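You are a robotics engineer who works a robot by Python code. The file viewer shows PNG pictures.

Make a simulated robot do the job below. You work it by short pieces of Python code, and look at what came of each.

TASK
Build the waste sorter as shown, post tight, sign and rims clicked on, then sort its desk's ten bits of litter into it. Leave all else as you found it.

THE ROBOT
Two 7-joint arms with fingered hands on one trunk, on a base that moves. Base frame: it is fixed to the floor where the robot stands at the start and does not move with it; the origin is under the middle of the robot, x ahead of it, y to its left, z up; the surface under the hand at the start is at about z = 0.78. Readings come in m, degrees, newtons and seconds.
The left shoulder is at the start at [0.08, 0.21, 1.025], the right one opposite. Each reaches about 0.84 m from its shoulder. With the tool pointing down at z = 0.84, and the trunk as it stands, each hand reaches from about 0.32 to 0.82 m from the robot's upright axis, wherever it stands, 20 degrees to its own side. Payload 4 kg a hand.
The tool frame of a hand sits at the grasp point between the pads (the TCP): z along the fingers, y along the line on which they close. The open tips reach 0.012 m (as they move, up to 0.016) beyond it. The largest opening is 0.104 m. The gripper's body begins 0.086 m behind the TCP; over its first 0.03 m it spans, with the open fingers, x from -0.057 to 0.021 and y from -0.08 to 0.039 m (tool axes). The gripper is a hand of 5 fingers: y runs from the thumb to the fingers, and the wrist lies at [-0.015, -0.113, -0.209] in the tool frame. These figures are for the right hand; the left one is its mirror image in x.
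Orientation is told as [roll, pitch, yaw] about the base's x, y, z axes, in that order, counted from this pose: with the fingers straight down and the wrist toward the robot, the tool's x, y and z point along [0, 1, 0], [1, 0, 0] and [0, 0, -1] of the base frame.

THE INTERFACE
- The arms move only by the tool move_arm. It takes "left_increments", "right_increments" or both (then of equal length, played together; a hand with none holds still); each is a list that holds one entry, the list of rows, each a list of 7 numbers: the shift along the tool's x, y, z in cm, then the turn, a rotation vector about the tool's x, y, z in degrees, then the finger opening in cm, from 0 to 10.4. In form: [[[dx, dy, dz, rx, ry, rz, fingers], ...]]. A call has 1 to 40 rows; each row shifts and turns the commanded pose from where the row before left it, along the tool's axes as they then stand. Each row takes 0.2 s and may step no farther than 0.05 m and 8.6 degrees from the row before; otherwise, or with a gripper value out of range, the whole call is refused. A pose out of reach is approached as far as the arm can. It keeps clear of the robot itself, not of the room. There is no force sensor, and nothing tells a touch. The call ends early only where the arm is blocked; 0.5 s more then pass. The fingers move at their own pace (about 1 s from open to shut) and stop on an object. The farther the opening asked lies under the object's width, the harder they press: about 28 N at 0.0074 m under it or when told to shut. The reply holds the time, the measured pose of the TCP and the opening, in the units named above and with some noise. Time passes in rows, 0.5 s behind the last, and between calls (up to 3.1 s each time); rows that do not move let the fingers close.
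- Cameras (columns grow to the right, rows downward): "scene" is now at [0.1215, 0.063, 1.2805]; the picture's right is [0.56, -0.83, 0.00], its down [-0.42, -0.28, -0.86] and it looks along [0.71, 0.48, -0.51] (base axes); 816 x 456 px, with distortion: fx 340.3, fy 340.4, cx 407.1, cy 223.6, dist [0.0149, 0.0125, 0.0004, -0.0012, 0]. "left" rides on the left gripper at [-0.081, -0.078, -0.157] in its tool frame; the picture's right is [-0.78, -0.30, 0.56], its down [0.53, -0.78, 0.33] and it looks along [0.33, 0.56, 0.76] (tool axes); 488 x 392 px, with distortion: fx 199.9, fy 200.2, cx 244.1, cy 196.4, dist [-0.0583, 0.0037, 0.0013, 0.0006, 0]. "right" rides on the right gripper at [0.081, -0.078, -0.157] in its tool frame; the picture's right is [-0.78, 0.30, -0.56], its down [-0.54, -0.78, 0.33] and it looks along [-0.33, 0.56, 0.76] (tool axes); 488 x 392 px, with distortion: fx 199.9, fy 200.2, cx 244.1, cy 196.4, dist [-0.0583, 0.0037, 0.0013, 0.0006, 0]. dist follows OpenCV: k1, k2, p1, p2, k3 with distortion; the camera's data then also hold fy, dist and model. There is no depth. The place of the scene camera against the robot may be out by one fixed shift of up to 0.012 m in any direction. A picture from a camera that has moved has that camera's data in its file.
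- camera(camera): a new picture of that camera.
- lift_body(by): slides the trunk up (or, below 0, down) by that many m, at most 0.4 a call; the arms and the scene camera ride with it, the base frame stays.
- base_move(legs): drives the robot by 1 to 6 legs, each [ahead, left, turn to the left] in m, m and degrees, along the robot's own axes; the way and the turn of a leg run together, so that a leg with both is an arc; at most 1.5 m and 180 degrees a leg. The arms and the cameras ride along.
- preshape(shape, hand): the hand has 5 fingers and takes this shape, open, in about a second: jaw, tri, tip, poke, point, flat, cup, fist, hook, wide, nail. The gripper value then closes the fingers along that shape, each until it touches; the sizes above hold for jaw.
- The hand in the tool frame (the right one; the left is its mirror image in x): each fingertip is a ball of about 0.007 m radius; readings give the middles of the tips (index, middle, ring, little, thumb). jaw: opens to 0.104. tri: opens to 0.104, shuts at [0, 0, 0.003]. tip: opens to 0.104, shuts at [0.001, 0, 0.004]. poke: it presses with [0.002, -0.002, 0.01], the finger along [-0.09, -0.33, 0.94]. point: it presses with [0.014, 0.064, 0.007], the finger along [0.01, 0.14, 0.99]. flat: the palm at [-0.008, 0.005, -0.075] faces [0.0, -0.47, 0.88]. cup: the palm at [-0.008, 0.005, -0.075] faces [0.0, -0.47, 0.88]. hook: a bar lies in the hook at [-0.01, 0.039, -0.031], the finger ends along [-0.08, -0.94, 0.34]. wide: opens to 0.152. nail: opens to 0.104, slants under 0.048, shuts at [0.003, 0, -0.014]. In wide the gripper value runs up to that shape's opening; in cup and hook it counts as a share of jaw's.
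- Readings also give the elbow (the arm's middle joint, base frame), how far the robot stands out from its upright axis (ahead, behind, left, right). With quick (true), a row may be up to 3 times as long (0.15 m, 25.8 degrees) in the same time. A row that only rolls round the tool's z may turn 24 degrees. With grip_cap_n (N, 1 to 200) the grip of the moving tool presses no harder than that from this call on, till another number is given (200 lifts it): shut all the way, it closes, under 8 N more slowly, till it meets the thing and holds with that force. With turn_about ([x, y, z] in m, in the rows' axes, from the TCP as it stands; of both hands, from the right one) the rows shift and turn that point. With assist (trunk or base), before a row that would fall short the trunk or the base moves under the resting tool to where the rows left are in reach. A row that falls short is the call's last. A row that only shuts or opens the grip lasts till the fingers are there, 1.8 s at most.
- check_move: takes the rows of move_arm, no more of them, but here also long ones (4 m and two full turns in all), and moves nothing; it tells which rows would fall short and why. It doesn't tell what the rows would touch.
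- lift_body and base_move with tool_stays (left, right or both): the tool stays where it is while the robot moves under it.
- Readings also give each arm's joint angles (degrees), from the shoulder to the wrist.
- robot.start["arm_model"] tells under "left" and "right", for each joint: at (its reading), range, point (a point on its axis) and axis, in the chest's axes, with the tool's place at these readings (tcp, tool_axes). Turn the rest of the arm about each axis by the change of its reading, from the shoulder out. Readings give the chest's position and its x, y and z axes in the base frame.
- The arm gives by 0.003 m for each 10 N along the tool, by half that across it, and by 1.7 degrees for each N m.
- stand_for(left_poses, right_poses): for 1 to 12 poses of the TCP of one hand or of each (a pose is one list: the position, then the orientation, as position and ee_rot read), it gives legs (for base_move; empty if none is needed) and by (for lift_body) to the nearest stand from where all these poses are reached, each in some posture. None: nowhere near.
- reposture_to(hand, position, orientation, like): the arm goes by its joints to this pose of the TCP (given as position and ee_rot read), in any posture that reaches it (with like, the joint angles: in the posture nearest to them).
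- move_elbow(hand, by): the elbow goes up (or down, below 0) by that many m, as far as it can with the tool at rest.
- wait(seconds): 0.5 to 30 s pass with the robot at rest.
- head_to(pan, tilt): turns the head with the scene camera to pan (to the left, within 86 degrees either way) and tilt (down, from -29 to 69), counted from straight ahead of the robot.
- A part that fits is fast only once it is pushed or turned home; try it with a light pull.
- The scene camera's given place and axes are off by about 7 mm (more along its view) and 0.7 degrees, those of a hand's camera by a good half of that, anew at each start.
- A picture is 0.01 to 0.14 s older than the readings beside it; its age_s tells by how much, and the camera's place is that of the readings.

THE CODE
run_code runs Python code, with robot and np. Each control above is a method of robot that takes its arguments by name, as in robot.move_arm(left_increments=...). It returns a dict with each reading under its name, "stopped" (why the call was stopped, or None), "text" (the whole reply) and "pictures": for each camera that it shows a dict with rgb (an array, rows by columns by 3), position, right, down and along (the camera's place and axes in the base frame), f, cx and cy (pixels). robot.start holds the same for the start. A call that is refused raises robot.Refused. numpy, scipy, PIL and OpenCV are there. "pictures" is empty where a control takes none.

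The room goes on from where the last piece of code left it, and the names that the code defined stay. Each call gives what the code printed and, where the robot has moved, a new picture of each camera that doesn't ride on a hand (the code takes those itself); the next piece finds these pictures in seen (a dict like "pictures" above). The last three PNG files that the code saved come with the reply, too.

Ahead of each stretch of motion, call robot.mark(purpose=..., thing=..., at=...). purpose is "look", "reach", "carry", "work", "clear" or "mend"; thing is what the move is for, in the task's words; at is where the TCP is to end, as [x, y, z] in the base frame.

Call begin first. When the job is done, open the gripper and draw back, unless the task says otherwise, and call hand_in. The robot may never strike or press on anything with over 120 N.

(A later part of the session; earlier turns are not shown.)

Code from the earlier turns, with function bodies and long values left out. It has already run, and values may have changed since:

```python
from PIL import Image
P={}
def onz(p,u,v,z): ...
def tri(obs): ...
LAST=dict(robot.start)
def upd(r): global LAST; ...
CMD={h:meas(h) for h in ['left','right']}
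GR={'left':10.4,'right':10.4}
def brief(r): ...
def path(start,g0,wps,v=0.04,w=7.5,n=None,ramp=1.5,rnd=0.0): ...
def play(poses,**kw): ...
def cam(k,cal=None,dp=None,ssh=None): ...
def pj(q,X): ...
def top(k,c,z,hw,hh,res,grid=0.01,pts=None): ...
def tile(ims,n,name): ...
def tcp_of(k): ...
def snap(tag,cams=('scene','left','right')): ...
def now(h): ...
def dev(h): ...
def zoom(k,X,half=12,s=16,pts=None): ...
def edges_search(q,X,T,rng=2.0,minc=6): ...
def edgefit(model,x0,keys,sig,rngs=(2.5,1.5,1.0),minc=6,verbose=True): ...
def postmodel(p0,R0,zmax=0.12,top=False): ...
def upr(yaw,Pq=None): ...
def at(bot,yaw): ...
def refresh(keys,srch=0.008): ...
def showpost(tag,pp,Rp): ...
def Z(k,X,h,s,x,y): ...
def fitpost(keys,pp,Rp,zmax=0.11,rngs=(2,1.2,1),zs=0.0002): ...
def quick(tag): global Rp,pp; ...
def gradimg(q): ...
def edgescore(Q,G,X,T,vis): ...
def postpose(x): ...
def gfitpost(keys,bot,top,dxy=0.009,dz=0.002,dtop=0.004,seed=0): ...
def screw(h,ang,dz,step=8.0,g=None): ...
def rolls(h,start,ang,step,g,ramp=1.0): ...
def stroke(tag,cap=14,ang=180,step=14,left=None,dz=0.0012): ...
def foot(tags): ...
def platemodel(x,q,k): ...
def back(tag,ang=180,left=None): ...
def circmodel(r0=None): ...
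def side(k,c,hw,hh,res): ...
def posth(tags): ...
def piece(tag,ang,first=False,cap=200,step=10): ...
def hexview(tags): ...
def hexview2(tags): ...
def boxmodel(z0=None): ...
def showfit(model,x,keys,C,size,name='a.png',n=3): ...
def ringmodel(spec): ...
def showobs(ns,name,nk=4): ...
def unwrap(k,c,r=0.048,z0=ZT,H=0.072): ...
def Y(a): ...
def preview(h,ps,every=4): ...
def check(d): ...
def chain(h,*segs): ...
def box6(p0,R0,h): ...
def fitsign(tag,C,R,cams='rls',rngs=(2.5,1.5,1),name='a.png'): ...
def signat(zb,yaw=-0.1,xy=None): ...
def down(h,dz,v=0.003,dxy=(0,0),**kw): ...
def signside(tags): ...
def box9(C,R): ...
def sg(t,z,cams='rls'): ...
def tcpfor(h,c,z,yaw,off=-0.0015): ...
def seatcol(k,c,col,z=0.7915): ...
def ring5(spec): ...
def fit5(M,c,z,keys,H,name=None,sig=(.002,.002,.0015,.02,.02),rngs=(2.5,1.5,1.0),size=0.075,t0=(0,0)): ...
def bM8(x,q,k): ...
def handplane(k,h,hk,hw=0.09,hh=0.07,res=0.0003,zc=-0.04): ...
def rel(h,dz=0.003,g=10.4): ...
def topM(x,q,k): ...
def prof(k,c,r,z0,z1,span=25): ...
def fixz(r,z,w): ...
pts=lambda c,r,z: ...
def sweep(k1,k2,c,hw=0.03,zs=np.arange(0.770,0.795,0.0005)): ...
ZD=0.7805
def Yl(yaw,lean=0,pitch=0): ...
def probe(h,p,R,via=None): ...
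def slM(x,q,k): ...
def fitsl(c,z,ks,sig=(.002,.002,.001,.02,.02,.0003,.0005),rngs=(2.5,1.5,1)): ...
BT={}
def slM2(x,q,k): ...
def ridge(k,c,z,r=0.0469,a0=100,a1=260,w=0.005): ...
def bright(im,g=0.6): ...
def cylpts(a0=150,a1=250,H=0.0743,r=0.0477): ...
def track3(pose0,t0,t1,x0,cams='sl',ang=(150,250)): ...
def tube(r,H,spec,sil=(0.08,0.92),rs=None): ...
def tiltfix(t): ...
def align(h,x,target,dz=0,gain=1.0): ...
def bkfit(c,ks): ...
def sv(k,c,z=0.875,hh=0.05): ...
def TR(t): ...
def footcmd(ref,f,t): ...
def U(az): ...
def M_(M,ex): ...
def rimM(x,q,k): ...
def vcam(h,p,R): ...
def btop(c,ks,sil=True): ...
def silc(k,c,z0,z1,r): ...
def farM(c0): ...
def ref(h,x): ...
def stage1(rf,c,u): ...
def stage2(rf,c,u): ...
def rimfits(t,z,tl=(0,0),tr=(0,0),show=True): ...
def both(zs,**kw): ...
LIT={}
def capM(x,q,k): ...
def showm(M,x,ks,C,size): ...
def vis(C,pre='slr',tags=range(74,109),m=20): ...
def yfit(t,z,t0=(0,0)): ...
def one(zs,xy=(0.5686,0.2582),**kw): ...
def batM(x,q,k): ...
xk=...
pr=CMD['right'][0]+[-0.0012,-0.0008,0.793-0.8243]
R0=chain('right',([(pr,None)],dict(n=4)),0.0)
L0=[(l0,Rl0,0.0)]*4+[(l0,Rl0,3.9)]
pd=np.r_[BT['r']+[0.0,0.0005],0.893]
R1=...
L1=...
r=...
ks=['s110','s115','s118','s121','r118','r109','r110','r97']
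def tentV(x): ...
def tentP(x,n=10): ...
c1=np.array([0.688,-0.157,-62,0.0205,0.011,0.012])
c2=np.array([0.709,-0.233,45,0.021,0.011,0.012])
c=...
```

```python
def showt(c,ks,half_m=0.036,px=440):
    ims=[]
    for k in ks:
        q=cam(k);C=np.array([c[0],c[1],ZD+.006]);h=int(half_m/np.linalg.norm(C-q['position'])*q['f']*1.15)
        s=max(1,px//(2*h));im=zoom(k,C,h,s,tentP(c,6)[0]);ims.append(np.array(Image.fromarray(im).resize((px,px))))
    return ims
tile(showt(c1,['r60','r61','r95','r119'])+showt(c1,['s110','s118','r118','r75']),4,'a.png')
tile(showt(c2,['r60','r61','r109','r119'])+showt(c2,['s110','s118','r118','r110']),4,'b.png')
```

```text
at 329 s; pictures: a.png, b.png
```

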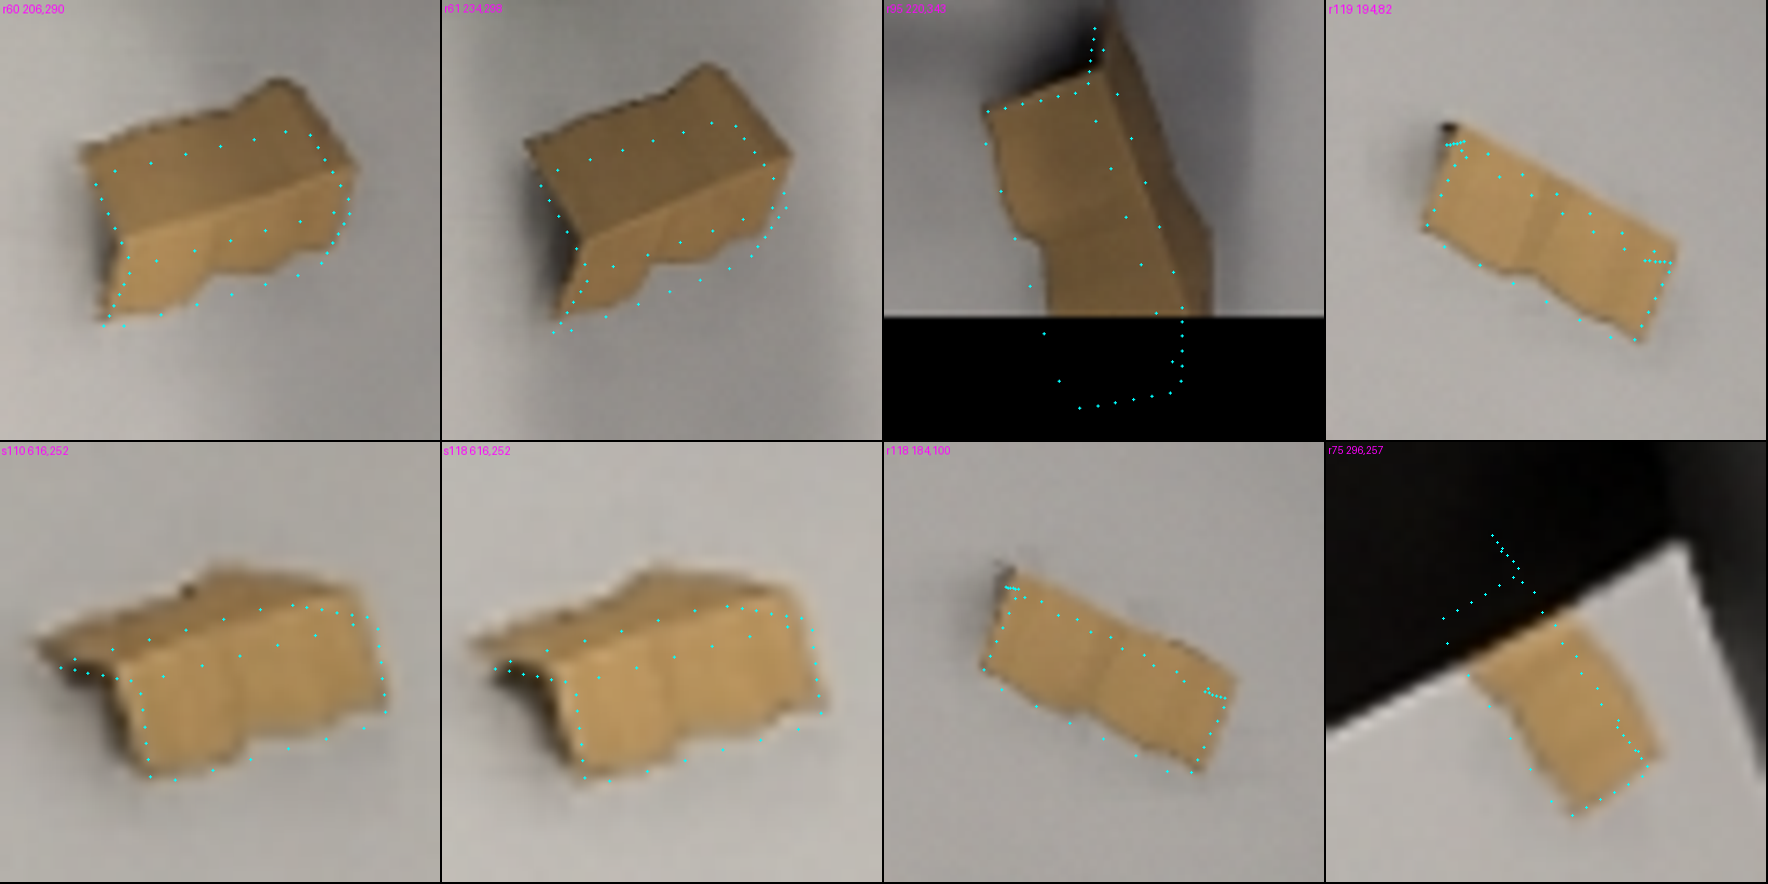

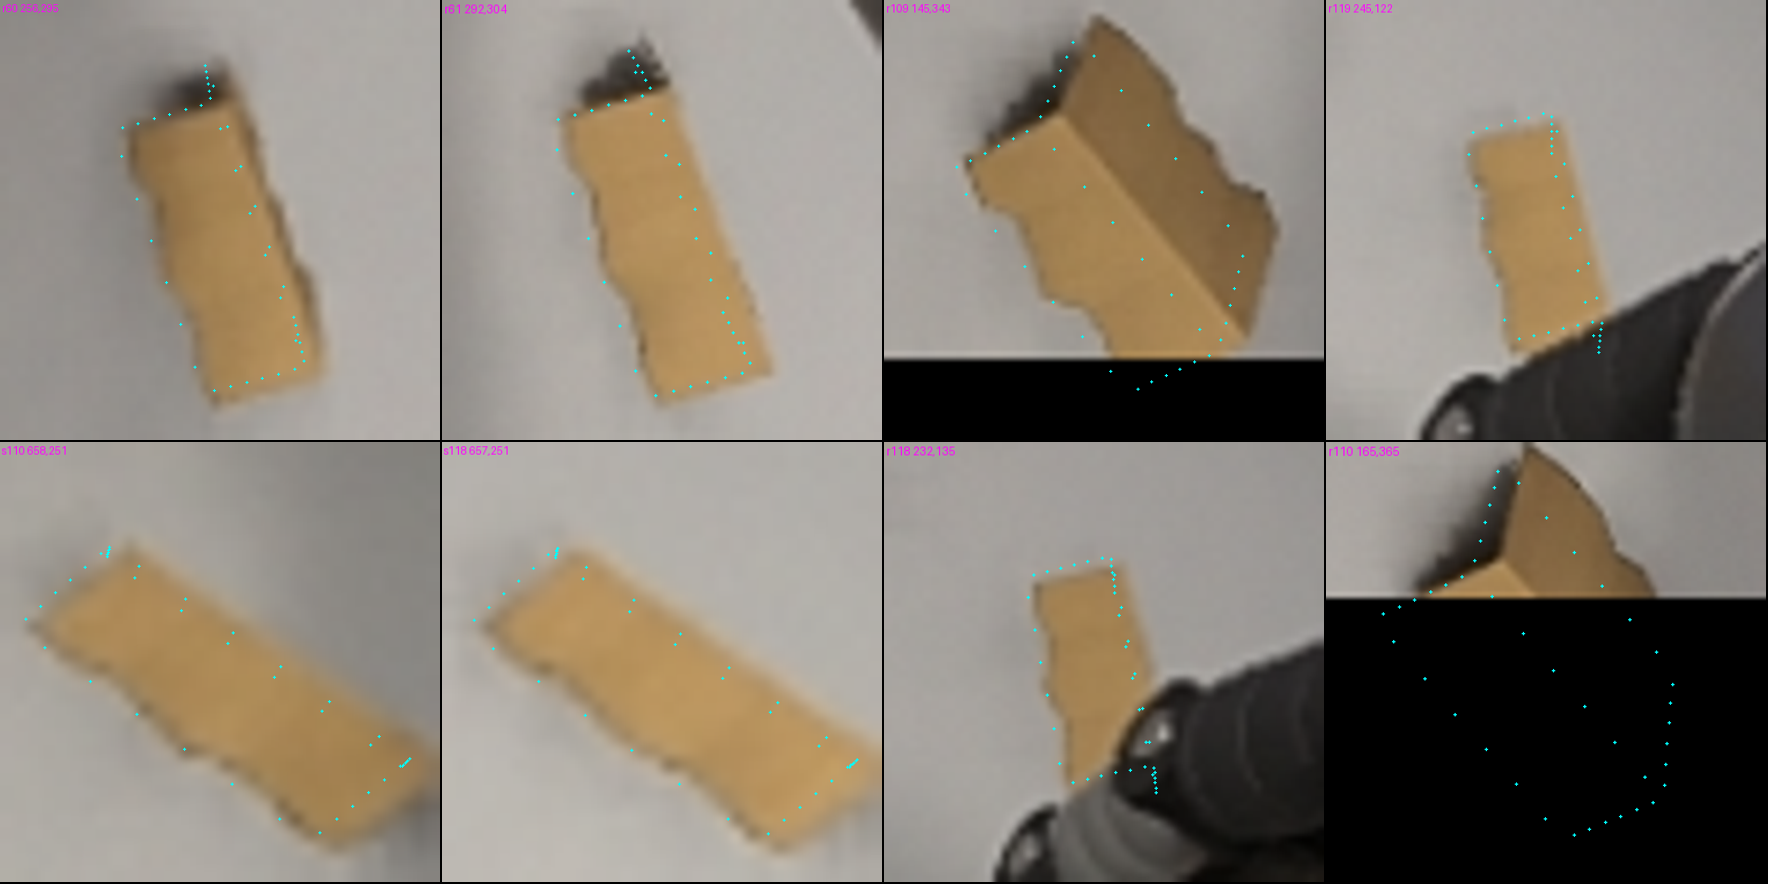

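```python
def unt(c,k,a,b,half_m=0.036,px=440):
    q=cam(k);C=np.array([c[0],c[1],ZD+.006]);h=int(half_m/np.linalg.norm(C-q['position'])*q['f']*1.15)
    u,v=pj(q,C)[0];return (q,int(u)-h+a/px*2*h-.5,int(v)-h+b/px*2*h-.5)
O1=dict(rA=[('r60',122,240),('r61',141,243),('r95',218,68),('r119',134,122),('s110',118,223)],rB=[('r60',357,165),('r61',350,155),('r119',352,243),('s110',355,148)],
 nA=[('r60',100,320),('r61',111,320),('r95',98,105),('r119',96,228),('s110',148,336)],nB=[('r60',333,245),('r61',318,232),('r119',315,343),('s110',388,268)],
 fA=[('r60',80,150),('r61',83,143),('s110',30,198)],fB=[('r60',282,78),('r61',266,62),('s110',215,125)])
O2=dict(rA=[('r60',240,100),('r61',233,90),('r109',176,113),('r119',234,120),('s110',130,101)],rB=[('r60',325,375),('r61',331,372),('r109',364,338),('s110',440,323)],
 nA=[('r60',128,130),('r61',120,120),('r109',79,160),('r119',139,143),('s110',30,185)],nB=[('r60',215,405),('r61',215,405),('r119',189,355),('s110',335,411)],
 fA=[('r109',211,15),('r60',228,62)],fB=[('r109',396,230),('r60',310,275)])
CV={}
for nm,c,O in (('c1',c1,O1),('c2',c2,O2)):
    CV[nm]={}
    for k,o in O.items():
        x=tri([unt(c,*a) for a in o]);CV[nm][k]=x[0] if isinstance(x,tuple) else x;print(nm,k,x)
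    V=CV[nm];d=V['rB']-V['rA'];print('ridge mid',(V['rA']+V['rB'])/2,'len',np.linalg.norm(d),'dir',np.degrees(np.arctan2(d[1],d[0])),'W',np.linalg.norm(V['nA']-V['fA']),np.linalg.norm(V['nB']-V['fB']))
```

```text
c1 rA (array([ 0.6813, -0.1362,  0.7921]), [0.0002794074619566683, 0.0005504081539197008, 0.0003947008901931725, 0.000545211428167874, 0.0003793188214637903])
c1 rB (array([ 0.7036, -0.1735,  0.7921]), [0.0002921607667594202, 0.0007416323749854107, 0.0006852733871550086, 0.0006027679049531835])
c1 nA (array([ 0.6703, -0.1435,  0.7802]), [9.554450914220978e-05, 0.0008828490134824912, 0.0006523431775353964, 0.000546180461082937, 0.0004959231197718347])
c1 nB (array([ 0.692 , -0.1817,  0.7799]), [0.0005138403650895644, 0.0009916105642280427, 0.000820838102805135, 0.001013546631279727])
c1 fA (array([ 0.6913, -0.13  ,  0.7814]), [0.0005342943275302555, 0.0006145640716244733, 0.0007239876485659623])
c1 fB (array([ 0.7135, -0.1625,  0.7798]), [0.0005682264586342424, 0.0007960565754225986, 0.000728926255983312])
ridge mid [ 0.6924 -0.1548  0.7921] len 0.0435298656820876 dir -59.13060592407511 W 0.02500588282123688 0.028780595808896896
c2 rA (array([ 0.7251, -0.2212,  0.7931]), [0.0016454741957105412, 0.0006223257339807964, 0.0002841836784926746, 0.0014455829514189885, 0.0006828906197059105])
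c2 rB (array([ 0.6946, -0.2524,  0.7922]), [0.0005373859521818765, 0.0005603741754385024, 0.0003258094242506663, 0.0006389136951645938])
c2 nA (array([ 0.7169, -0.2125,  0.7802]), [0.0008500383919930637, 0.0008841675504406843, 0.00039361009561248285, 0.0014711916425609122, 0.0001184705244095156])
c2 nB (array([ 0.6855, -0.2428,  0.7802]), [0.00017205375859810328, 0.0005666488180465034, 0.0004100527138110329, 0.00036027853833780604])
c2 fA (array([ 0.7335, -0.2283,  0.7825]), [0.0010649349405071193, 0.001064934940507135])
c2 fB (array([ 0.7063, -0.2579,  0.7831]), [0.002472456415763569, 0.0024724564157636193])
ridge mid [ 0.7099 -0.2368  0.7927] len 0.04365910332391916 dir -134.41863343385447 W 0.022974000757729356 0.02581751019837598
at 329 s; pictures: none, as the robot has not moved
```

```python
LIT['c1']=np.array([0.6924,-0.1548,-59.1]);LIT['c2']=np.array([0.7099,-0.2368,45.6])
up=[(np.array([0.5684,0.1337,0.935]),Y(50))]
probe('right',[0.7099,-0.2368,0.80],Y(45.6),up)
probe('right',[0.6924,-0.1548,0.80],Y(-59),up)
probe('right',[0.6924,-0.1548,0.80],Y(121),up)
probe('right',[0.835,-0.002,0.80],Y(30),up)
probe('right',[0.372,-0.145,0.80],Y(60),up)
probe('right',[0.43,0.07,0.80],Y(80),up)
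print(LAST['right_joint angles'],LAST['left_joint angles'],LAST['chest position'])
print([ (j['range']) for j in robot.start['arm_model']['right']['joints']] if 'joints' in robot.start['arm_model']['right'] else robot.start['arm_model']['right'])
```

```text
[ 0.71  -0.237  0.8  ] [ 56.  68. -70.  44.  95. -70. -68.] 0.0 elb [ 0.35 -0.27  1.02] wr [ 0.64 -0.33  1.01] 14 every row is in reach
[ 0.692 -0.155  0.8  ] [ 47.  64. -86.  80.  27. -90.  92.] 0.0 elb [ 0.38 -0.24  1.01] wr [ 0.62 -0.07  1.01] 18 every row is in reach
[ 0.692 -0.155  0.8  ] [  22.   78.  -78.    2.  100. -106. -140.] 0.0075 elb [ 0.47 -0.16  1.07] wr [ 0.75 -0.24  1.01] 14 right hand would fall short: row 14 (row 14: joint 4 at its end (1 is at the shoulder); short by 0.012 m and 1.0 degrees; the last pose is in reach with the trunk moved by -0.1 m; with assist the robot looks for a place from which the rows are in reach)
[ 0.835 -0.002  0.8  ] [ 23.  70. -72.  38.  77. -50. -22.] 0.0 elb [ 0.46 -0.16  1.03] wr [ 0.74 -0.07  1.01] 12 every row is in reach
[ 0.372 -0.145  0.8  ] [ 107.  101. -131.  117.  134.  -36.  -92.] 0.0 elb [ 0.11 -0.31  1.21] wr [ 0.33 -0.25  1.01] 12 every row is in reach
[0.43 0.07 0.8 ] [  77.   57. -109.  123.   72.  -62.  -35.] 0.0 elb [ 0.24 -0.28  0.98] wr [ 0.43 -0.04  1.01] 9 every row is in reach
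[42.5, 69.4, -82.8, 111.0, 62.9, -67.9, 15.8] [40.5, 85.6, -108.9, 39.9, -63.8, 39.5, 156.3] [0.1291, 0.1814, 1.1367]
{'at': [-67.87, 71.0, 24.65, 95.1, -60.95, -115.3, 2.52], 'range': [[-107.0, 107.0], [-66.0, 124.0], [-147.0, 147.0], [2.0, 147.0], [-164.0, 164.0], [-115.0, 115.0], [-172.0, 172.0]], 'point': [[0.0781, -0.2122, 0.0698], [0.0782, -0.2121, -0.0002], [0.1103, -0.1332, -0.0293], [0.1753, 0.0485, -0.1144], [0.2117, 0.0344, -0.0244], [0.3061, 0.0419, 0.1563], [0.3483, 0.0421, 0.1005]], 'axis': [[0.0018, 0.0021, -1.0], [0.9263, -0.3768, 0.0009], [0.3568, 0.8765, -0.3231], [0.7914, -0.4674, -0.3939], [0.4626, 0.0369, 0.8858], [0.035, -0.9991, 0.0233], [0.6032, 0.0025, -0.7976]], 'slides': [False, False, False, False, False, False, False], 'tcp': [0.4199, 0.0576, -0.0527], 'tool_axes': [[0.0001, 1.0, 0.0033], [1.0, -0.0001, 0.0017], [0.0017, 0.0033, -1.0]]}
at 329 s; pictures: scene
```

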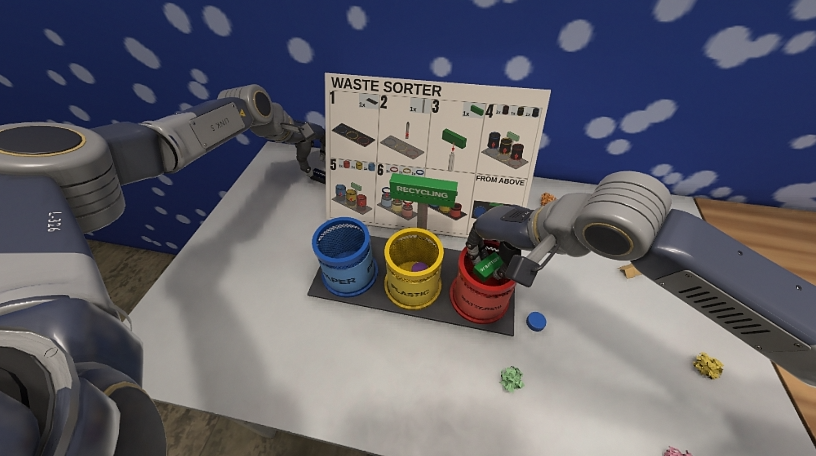

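```python
pl=CMD['left'][0]+[-0.0013,-0.001,-0.032]
robot.mark(purpose='reach',thing='black battery (litter)',at=[float(v) for v in pl])
L=chain('left',([(pl,None)],dict(v=0.012,ramp=1.0)),0.0)
pr=CMD['right'][0]
R=chain('right',3.8,3.8,([(pr+[0,0,0.042],None)],dict(v=0.025,ramp=1.0)))
print(len(L),len(R))
r=play({'left':L,'right':R},grip_cap_n=12)
print(r['t'],r['stopped'],r['left_opening'],r['right_opening'],now('left')[0],now('right')[0],r['left_fingertips'])
snap('122')
tile([P['l122']['rgb'],P['r122']['rgb'],np.array(Image.fromarray(P['s122']['rgb']).crop((290,190,560,340)).resize((810,450),Image.LANCZOS))],3,'a.png')
```

```text
5 5
330.2 None 0.0275 0.0363 [0.8189 0.5442 0.7928] [0.5691 0.1334 0.9364] [[-0.009, 0.0197, 0.0038], [0.0074, 0.0204, 0.0042], [0.0243, -0.0073, -0.056], [0.0358, -0.0082, -0.0613], [0.0004, -0.0225, 0.0027]]
at 330 s; pictures: scene
```

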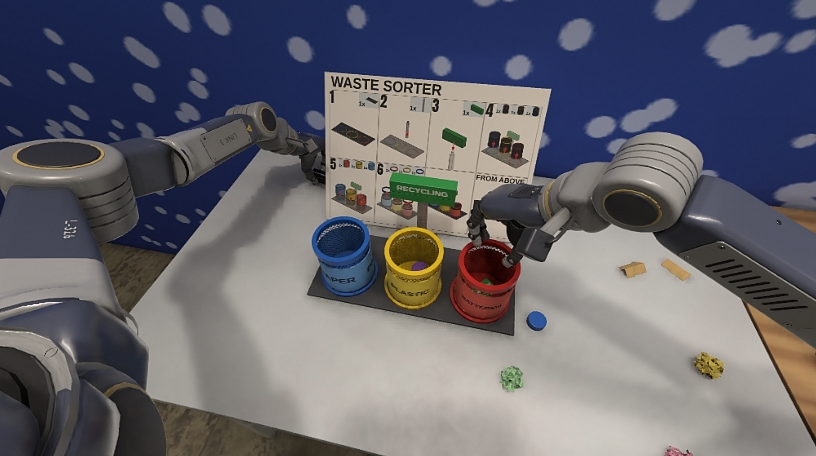

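```python
snap('122')
tile([P['l122']['rgb'],P['r122']['rgb'],np.array(Image.fromarray(P['s122']['rgb']).crop((290,190,560,340)).resize((810,450),Image.LANCZOS))],3,'c.png')
import os;print(os.getcwd(),os.path.getmtime('c.png')-os.path.getmtime('a.png'))
print(brief(LAST))
```

```text
/workdir/runs/start0 14.824000358581543
t 330.2 stopped None | base [0.122, 0.1818, -0.4] chest z 1.1355
  left [0.818, 0.5442, 0.7929] [0.1, 0.1, -14.2] open 0.0275 tri q [39.8, 82.1, -109.1, 38.1, -64.0, 37.1, 154.4] elb [0.4261, 0.5975, 1.1022]
  right [0.5678, 0.1335, 0.9352] [-0.2, 0.2, 49.8] open 0.0363 tri q [40.8, 75.2, -76.7, 111.3, 69.6, -72.1, 17.2] elb [0.4118, -0.2352, 1.0538]
  * left joints allow a turn about the tool's z of [20.0, -10.0]
  * right joints allow a turn about the tool's z of [150.0, -180.0]
None
at 330 s; pictures: none, as the robot has not moved
```

```python
def std(tag,box=(290,190,560,340),name='a.png'):
    a=np.hstack([P['l'+tag]['rgb'],P['r'+tag]['rgb']]);a=np.array(Image.fromarray(a).resize((1464,588),Image.LANCZOS))
    s=Image.fromarray(P['s'+tag]['rgb']).crop(box);h=int(1000*s.height/s.width);s=np.array(s.resize((1000,h),Image.LANCZOS))
    Image.fromarray(np.vstack([a,np.pad(s,((0,0),(0,464),(0,0)))])).save(name)
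std('122')
```

```text
at 330 s; pictures: a.png
```

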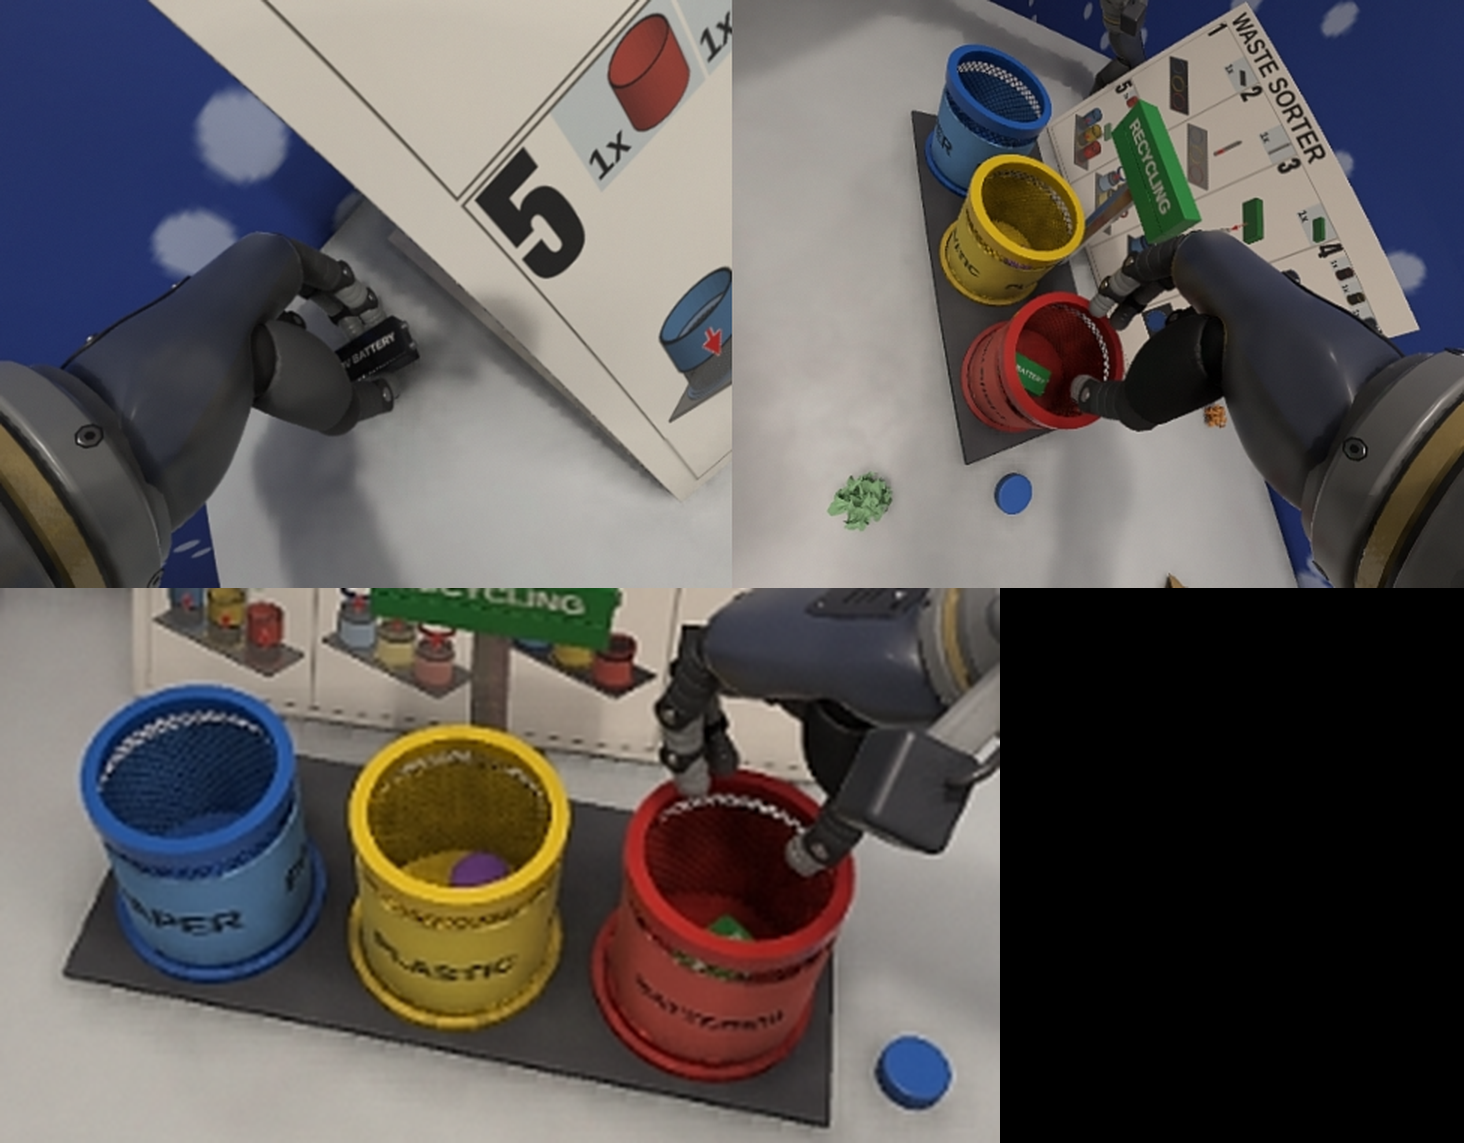

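```python
A=lambda *a:np.array(a,float)
pl=CMD['left'][0]
red=A(BT['r'][0]+0.001,BT['r'][1]+0.002,0.893)
Lp=path(CMD['left'],0,[(pl+[-0.006,0.002,0.025],None),(A(0.76,0.55,0.875),Y(-24)),(A(0.66,0.54,0.925),Y(-42)),(A(0.55,0.41,0.945),Y(-58)),(A(0.537,0.26,0.945),Y(-65)),(red+[-0.005,0.012,0.04],Y(-65)),(red,Y(-65))],v=0.04)
hov=A(0.7099,-0.2368,0.83)
Rp=path(CMD['right'],10.4,[(A(0.60,0.04,0.935),Y(49),8),(hov+[-0.008,0.02,0.035],Y(46),6),(hov,Y(45.6),6.0)],v=0.04)
print(len(Lp),len(Rp));preview('left',Lp,3);preview('right',Rp,4)
okk=check({'left':Lp,'right':Rp})
```

```text
20 13
  l [0.817 0.547 0.802] [  40.   82. -109.   38.  -64.   38.  154.] 0.0 elb [0.42 0.6  1.1 ] wr [0.71 0.59 1.01]
  l [0.744 0.55  0.886] [  56.   93. -104.   61.  -61.   46.  147.] 0.0 elb [0.36 0.65 1.16] wr [0.65 0.61 1.1 ]
  l [0.641 0.533 0.929] [ 73.  97. -98.  81. -56.  56. 134.] 0.0 elb [0.28 0.68 1.17] wr [0.57 0.62 1.14]
  l [0.565 0.451 0.943] [ 79. 101. -96. 103. -57.  52. 139.] 0.0 elb [0.24 0.68 1.2 ] wr [0.51 0.55 1.15]
  l [0.541 0.34  0.945] [ 67. 107. -97. 113. -61.  43. 154.] 0.0 elb [0.3  0.66 1.22] wr [0.5  0.45 1.15]
  l [0.541 0.227 0.944] [  42.  117. -106.  111.  -63.   30.  172.] 0.0 elb [0.39 0.58 1.28] wr [0.51 0.34 1.15]
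  l [0.568 0.137 0.906] [  12.  123. -130.   99.  -48.   14.  172.] 0.0 elb [0.44 0.45 1.31] wr [0.53 0.25 1.11]
  l [0.569 0.135 0.893] [  10.  122. -133.   99.  -49.   12.  172.] 0.0 elb [0.45 0.45 1.31] wr [0.54 0.24 1.1 ]
  r [0.572 0.122 0.935] [ 43.  74. -77. 111.  71. -72.  14.] 0.0 elb [ 0.4  -0.24  1.05] wr [0.51 0.03 1.14]
  r [ 0.621 -0.016  0.932] [ 60.  73. -73.  99.  84. -73. -14.] 0.0 elb [ 0.33 -0.28  1.04] wr [ 0.56 -0.11  1.14]
  r [ 0.674 -0.149  0.9  ] [ 63.  72. -71.  74.  91. -75. -42.] 0.0 elb [ 0.32 -0.29  1.04] wr [ 0.61 -0.24  1.11]
  r [ 0.71  -0.237  0.83 ] [ 56.  70. -69.  46.  94. -73. -65.] 0.0 elb [ 0.35 -0.27  1.03] wr [ 0.64 -0.33  1.04]
  r [ 0.71  -0.237  0.83 ] [ 56.  70. -69.  46.  94. -73. -65.] 0.0 elb [ 0.35 -0.27  1.03] wr [ 0.64 -0.33  1.04]
20 every row is in reach
at 330 s; pictures: scene
```

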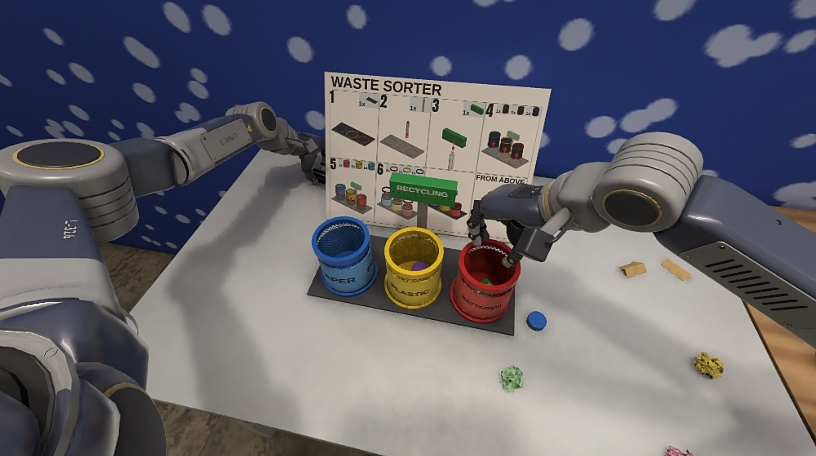

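```python
Lp=path(CMD['left'],0,[(pl+[-0.006,0.002,0.025],None),(A(0.76,0.55,0.875),Y(-26)),(A(0.66,0.54,0.925),Y(-46)),(A(0.55,0.41,0.945),Y(-70)),(A(0.537,0.26,0.945),Y(-84)),(red+[-0.005,0.012,0.04],Y(-86)),(red,Y(-86))],v=0.04)
print(len(Lp),len(Rp));preview('left',Lp,3)
okk=check({'left':Lp,'right':Rp})
```

```text
20 13
  l [0.817 0.547 0.802] [  40.   82. -109.   38.  -64.   38.  154.] 0.0 elb [0.42 0.6  1.1 ] wr [0.71 0.59 1.01]
  l [0.744 0.55  0.886] [  56.   92. -103.   59.  -60.   48.  143.] 0.0 elb [0.36 0.65 1.15] wr [0.65 0.62 1.1 ]
  l [0.642 0.533 0.929] [ 71.  95. -96.  78. -55.  60. 128.] 0.0 elb [0.28 0.68 1.17] wr [0.58 0.63 1.14]
  l [0.566 0.452 0.943] [ 77.  98. -94.  98. -54.  60. 128.] 0.0 elb [0.26 0.68 1.18] wr [0.53 0.56 1.15]
  l [0.541 0.341 0.945] [ 64. 100. -94. 106. -56.  55. 135.] 0.0 elb [0.32 0.67 1.19] wr [0.53 0.45 1.15]
  l [0.541 0.227 0.944] [ 43. 102. -96. 103. -59.  49. 145.] 0.0 elb [0.41 0.6  1.2 ] wr [0.54 0.34 1.15]
  l [0.568 0.137 0.906] [  23.   98. -103.   90.  -64.   43.  150.] 0.0 elb [0.47 0.52 1.18] wr [0.58 0.25 1.11]
  l [0.569 0.135 0.893] [  22.   97. -104.   90.  -65.   42.  150.] 0.0 elb [0.47 0.52 1.18] wr [0.58 0.25 1.1 ]
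20 every row is in reach
at 330 s; pictures: scene
```

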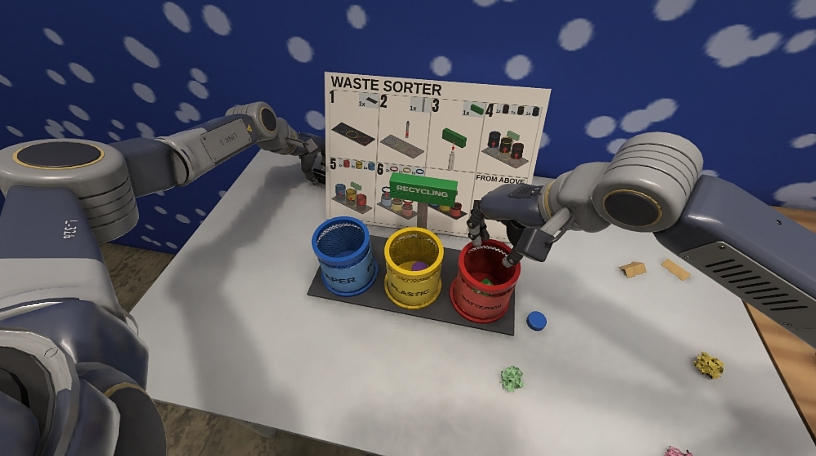

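```python
robot.mark(purpose='carry',thing='black battery to the red BATTERIES basket',at=[float(v) for v in red])
r=upd(robot.preshape(shape='tip',hand='right'));GR['right']=10.4
print(r['right_fingertips'],r['right_opening'],r['left_opening'])
r=play({'left':Lp,'right':Rp})
brief(r);print(dev('left'),dev('right'),r['right_fingertips'])
snap('123');std('123',(290,150,740,400))
```

```text
[[0.0007, 0.0535, 0.004], [-0.0091, -0.005, -0.0435], [-0.0255, -0.0068, -0.0564], [-0.0361, -0.0097, -0.062], [-0.0006, -0.0596, 0.0027]] 0.1 0.019
t 336.2 stopped None | base [0.122, 0.1818, -0.4] chest z 1.1342
  left [0.568, 0.1331, 0.8923] [-0.1, 0.3, -86.0] open 0.0182 tri q [22.9, 96.4, -102.7, 90.5, -66.7, 43.4, 151.7] elb [0.471, 0.5244, 1.1719]
  right [0.7092, -0.24, 0.8312] [0.0, 0.3, 45.4] open 0.0605 tip q [56.4, 69.8, -67.2, 46.9, 92.5, -73.7, -64.1] elb [0.3412, -0.273, 1.0231]
  * left joints allow a turn about the tool's z of [270.0, -10.0]
  * right joints allow a turn about the tool's z of [180.0, -30.0]
(array([-2. , -0.4,  1.2]), array([0.12, 0.19, 0.01])) (array([-0.7, -2.1,  2.2]), array([-0.18,  0.13, -0.36])) [[0.0002, 0.0371, 0.004], [-0.0088, -0.0038, -0.0471], [-0.0251, -0.0069, -0.0548], [-0.0367, -0.0072, -0.0627], [0.0, -0.0374, 0.0028]]
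at 336 s; pictures: scene, a.png
```

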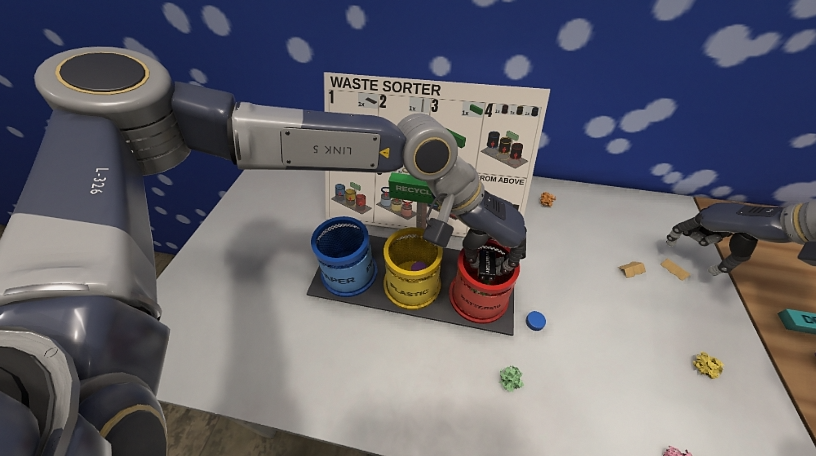

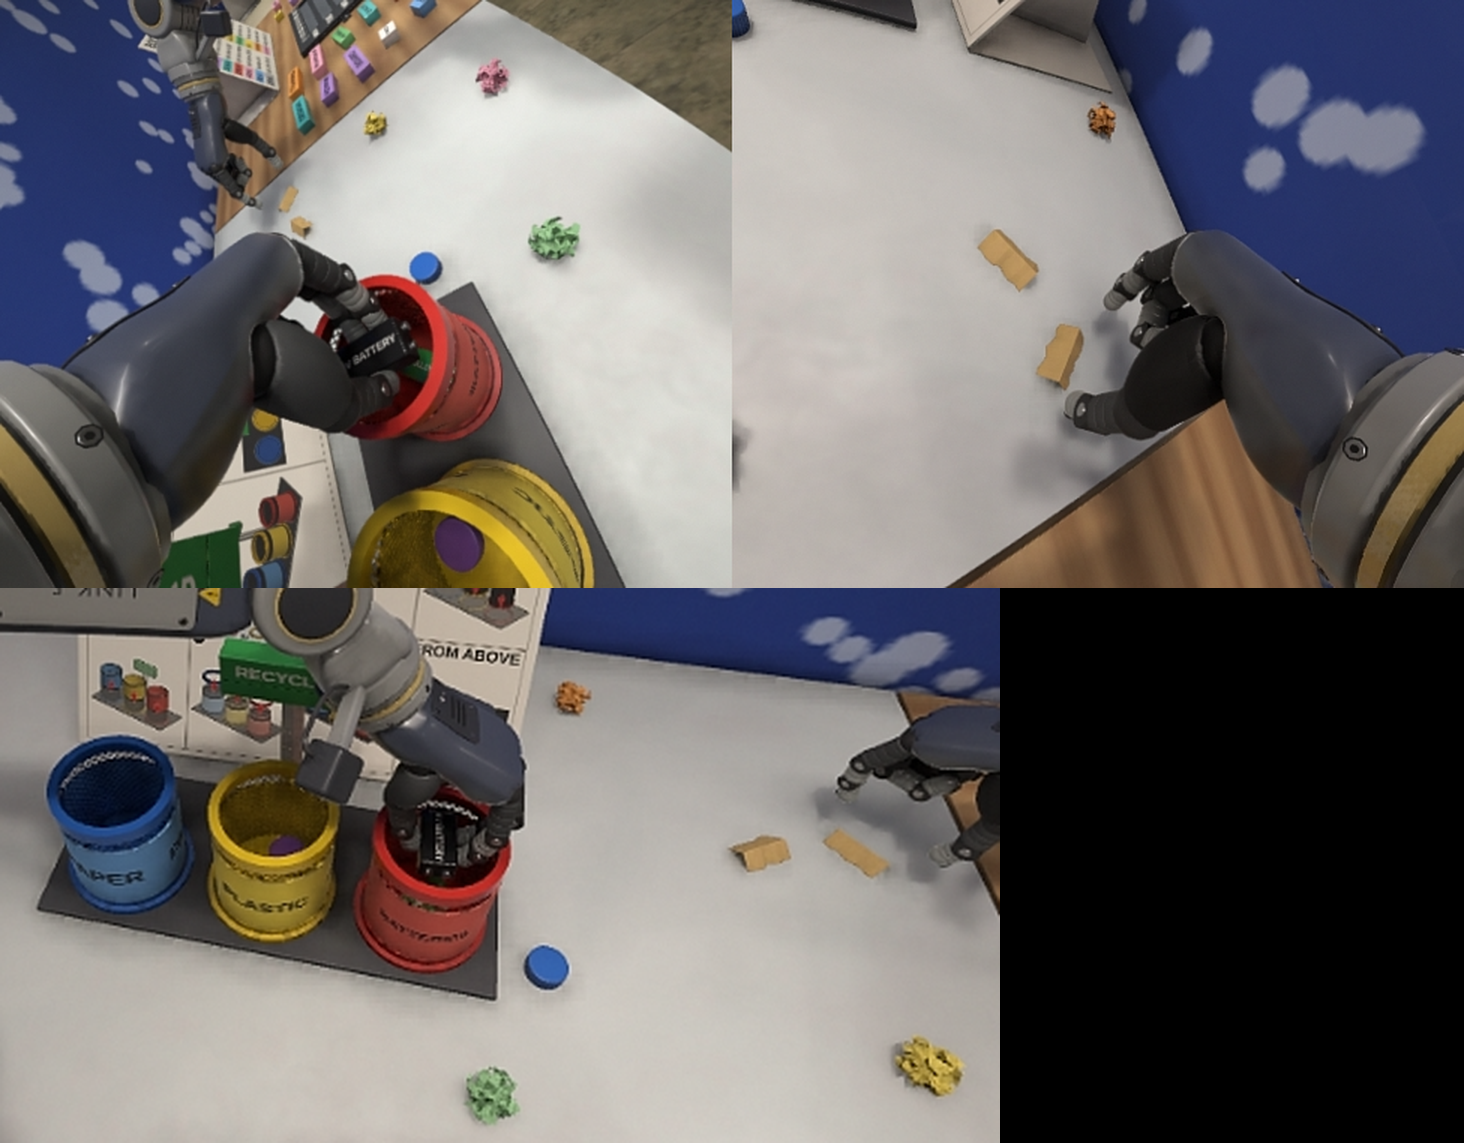

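```python
import cv2
def blob(k,C,r=0.024,show=None):
    q=cam(k);C=np.array(C);u,v=pj(q,C)[0];h=int(r*1.9/np.linalg.norm(C-q['position'])*q['f']*1.3)+3
    H,W=q['rgb'].shape[:2];u0,v0=max(0,int(u)-h),max(0,int(v)-h);u1,v1=min(W,int(u)+h),min(H,int(v)+h)
    s=6;im=cv2.resize(q['rgb'][v0:v1,u0:u1],None,fx=s,fy=s,interpolation=cv2.INTER_CUBIC);lab=cv2.cvtColor(im,cv2.COLOR_RGB2LAB).astype(float)
    bg=np.median(np.r_[lab[0],lab[-1],lab[:,0],lab[:,-1]],0);ch=np.linalg.norm(lab[...,1:]-bg[1:],axis=2)
    m=(ch>0.42*np.percentile(ch,93)).astype(np.uint8);m=cv2.morphologyEx(m,cv2.MORPH_CLOSE,np.ones((9,9),np.uint8))
    cs,_=cv2.findContours(m,cv2.RETR_EXTERNAL,cv2.CHAIN_APPROX_NONE);c0=((u-u0+.5)*s,(v-v0+.5)*s)
    c=max(cs,key=lambda c:cv2.contourArea(c)*(3 if cv2.pointPolygonTest(c,c0,False)>0 else 1));hull=cv2.convexHull(c)
    if show is not None:
        im=im.copy();cv2.drawContours(im,[hull],-1,(0,255,255),1);cv2.putText(im,k,(2,16),0,.6,(255,0,255));show.append(cv2.resize(im,(280,280)))
    uv=(hull[:,0,:]+.5)/s-.5+[u0,v0]
    D=np.array([onz(q,a,b,0.79)-q['position'] for a,b in uv]);D/=np.linalg.norm(D,axis=1)[:,None]
    ax=D.mean(0);ax/=np.linalg.norm(ax);e1=np.cross(ax,[0,0,1.]);e1/=np.linalg.norm(e1);e2=np.cross(ax,e1)
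    xy=np.c_[D@e1,D@e2]/(D@ax)[:,None];M=cv2.moments((xy*1000).astype(np.float32));cx,cy=M['m10']/M['m00']/1000,M['m01']/M['m00']/1000
    d=ax+cx*e1+cy*e2;d/=np.linalg.norm(d)
    return q['position'],d,np.sqrt(abs(M['m00'])/np.pi)/1000,np.ptp(xy[:,0]),np.ptp(xy[:,1]),e1
def ballfit(C,ks,show=None):
    B=[blob(k,C,show=show) for k in ks];Aa=np.zeros((3,3));b=np.zeros(3)
    for o,d,*_ in B:
        w=1/np.linalg.norm(o-C)**2;M=(np.eye(3)-np.outer(d,d))*w;Aa+=M;b+=M@o
    X=np.linalg.solve(Aa,b)
    for k,(o,d,a,w1,w2,e1) in zip(ks,B):
        L=np.linalg.norm(X-o);print('  ',k,'res %.1f r %.1f  horiz width %.1f (dir %d) other %.1f'%(1000*np.linalg.norm(np.cross(X-o,d)),1000*a*L,1000*w1*L,np.degrees(np.arctan2(e1[1],e1[0]))%180,1000*w2*L))
    print(X);return X
refresh(['s123','s122'])
sh=[]
LIT['green']=ballfit(A(0.43,0.07,0.798),['l123','r122','s123','s122'],sh)
LIT['pink']=ballfit(A(0.372,-0.145,0.798),['l123','r118','r119'],sh) if False else None
for nm,C in dict(green=(0.43,0.07,0.798),pink=(0.372,-0.145,0.798),yellow=(0.515,-0.219,0.798),orange=(0.835,-0.002,0.798)).items(): print(nm,vis(C,tags=range(56,124))[:14])
tile(sh+[],4,'b.png')
c2=np.r_[LIT['c2'],0.0218,0.0125,0.012];c1=np.r_[LIT['c1'],0.0218,0.0125,0.012]
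tile(showt(c2,['r123','s123'],px=600)+showt(c1,['r123','s123'],px=600),2,'a.png')
```

```text
s123 10 [-0.1  0.1 -0. ] [-0.01  0.   -0.  ] | s122 15 [-0.2  0.1 -0. ] [-0. -0. -0.] | 
   l123 res 1.1 r 18.2  horiz width 39.5 (dir 157) other 35.1
   r122 res 0.9 r 18.2  horiz width 38.5 (dir 155) other 37.3
   s123 res 0.6 r 18.7  horiz width 40.3 (dir 57) other 38.5
   s122 res 0.6 r 18.8  horiz width 40.3 (dir 56) other 38.8
[0.4311 0.074  0.7934]
green [(np.float64(1.09), 'r90'), (np.float64(1.21), 'r77'), (np.float64(1.23), 'r107'), (np.float64(1.25), 'r106'), (np.float64(1.27), 'r105'), (np.float64(1.27), 'r108'), (np.float64(1.28), 'r120'), (np.float64(1.28), 'r121'), (np.float64(1.29), 'r76'), (np.float64(1.3), 'r95'), (np.float64(1.32), 'r104'), (np.float64(1.33), 'r103'), (np.float64(1.37), 'l102'), (np.float64(1.41), 'l101')]
pink [(np.float64(1.21), 'r75'), (np.float64(1.35), 'r74'), (np.float64(1.46), 'r79'), (np.float64(1.47), 'r80'), (np.float64(1.55), 'r78'), (np.float64(2.21), 'l123'), (np.float64(2.25), 'l102'), (np.float64(2.27), 'l101'), (np.float64(2.75), 'l118'), (np.float64(2.75), 'l119'), (np.float64(2.91), 'l100'), (np.float64(2.91), 'l99'), (np.float64(2.94), 'l98'), (np.float64(3.01), 'l97')]
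yellow [(np.float64(0.76), 'r119'), (np.float64(0.91), 'r118'), (np.float64(1.53), 'r75'), (np.float64(1.58), 'r79'), (np.float64(1.59), 'r80'), (np.float64(1.65), 'r74'), (np.float64(1.67), 'r78'), (np.float64(2.2), 's110'), (np.float64(2.2), 's111'), (np.float64(2.2), 's112'), (np.float64(2.2), 's113'), (np.float64(2.2), 's114'), (np.float64(2.2), 's115'), (np.float64(2.2), 's116')]
orange [(np.float64(1.09), 'r85'), (np.float64(1.13), 'r61'), (np.float64(1.2), 'r84'), (np.float64(1.4), 'r60'), (np.float64(1.66), 'r96'), (np.float64(1.66), 'r97'), (np.float64(1.71), 'r95'), (np.float64(1.92), 'r123'), (np.float64(2.1), 'r100'), (np.float64(2.1), 'r101'), (np.float64(2.1), 'r102'), (np.float64(2.1), 'r98'), (np.float64(2.1), 'r99'), (np.float64(2.29), 'r77')]
at 336 s; pictures: b.png, a.png
```

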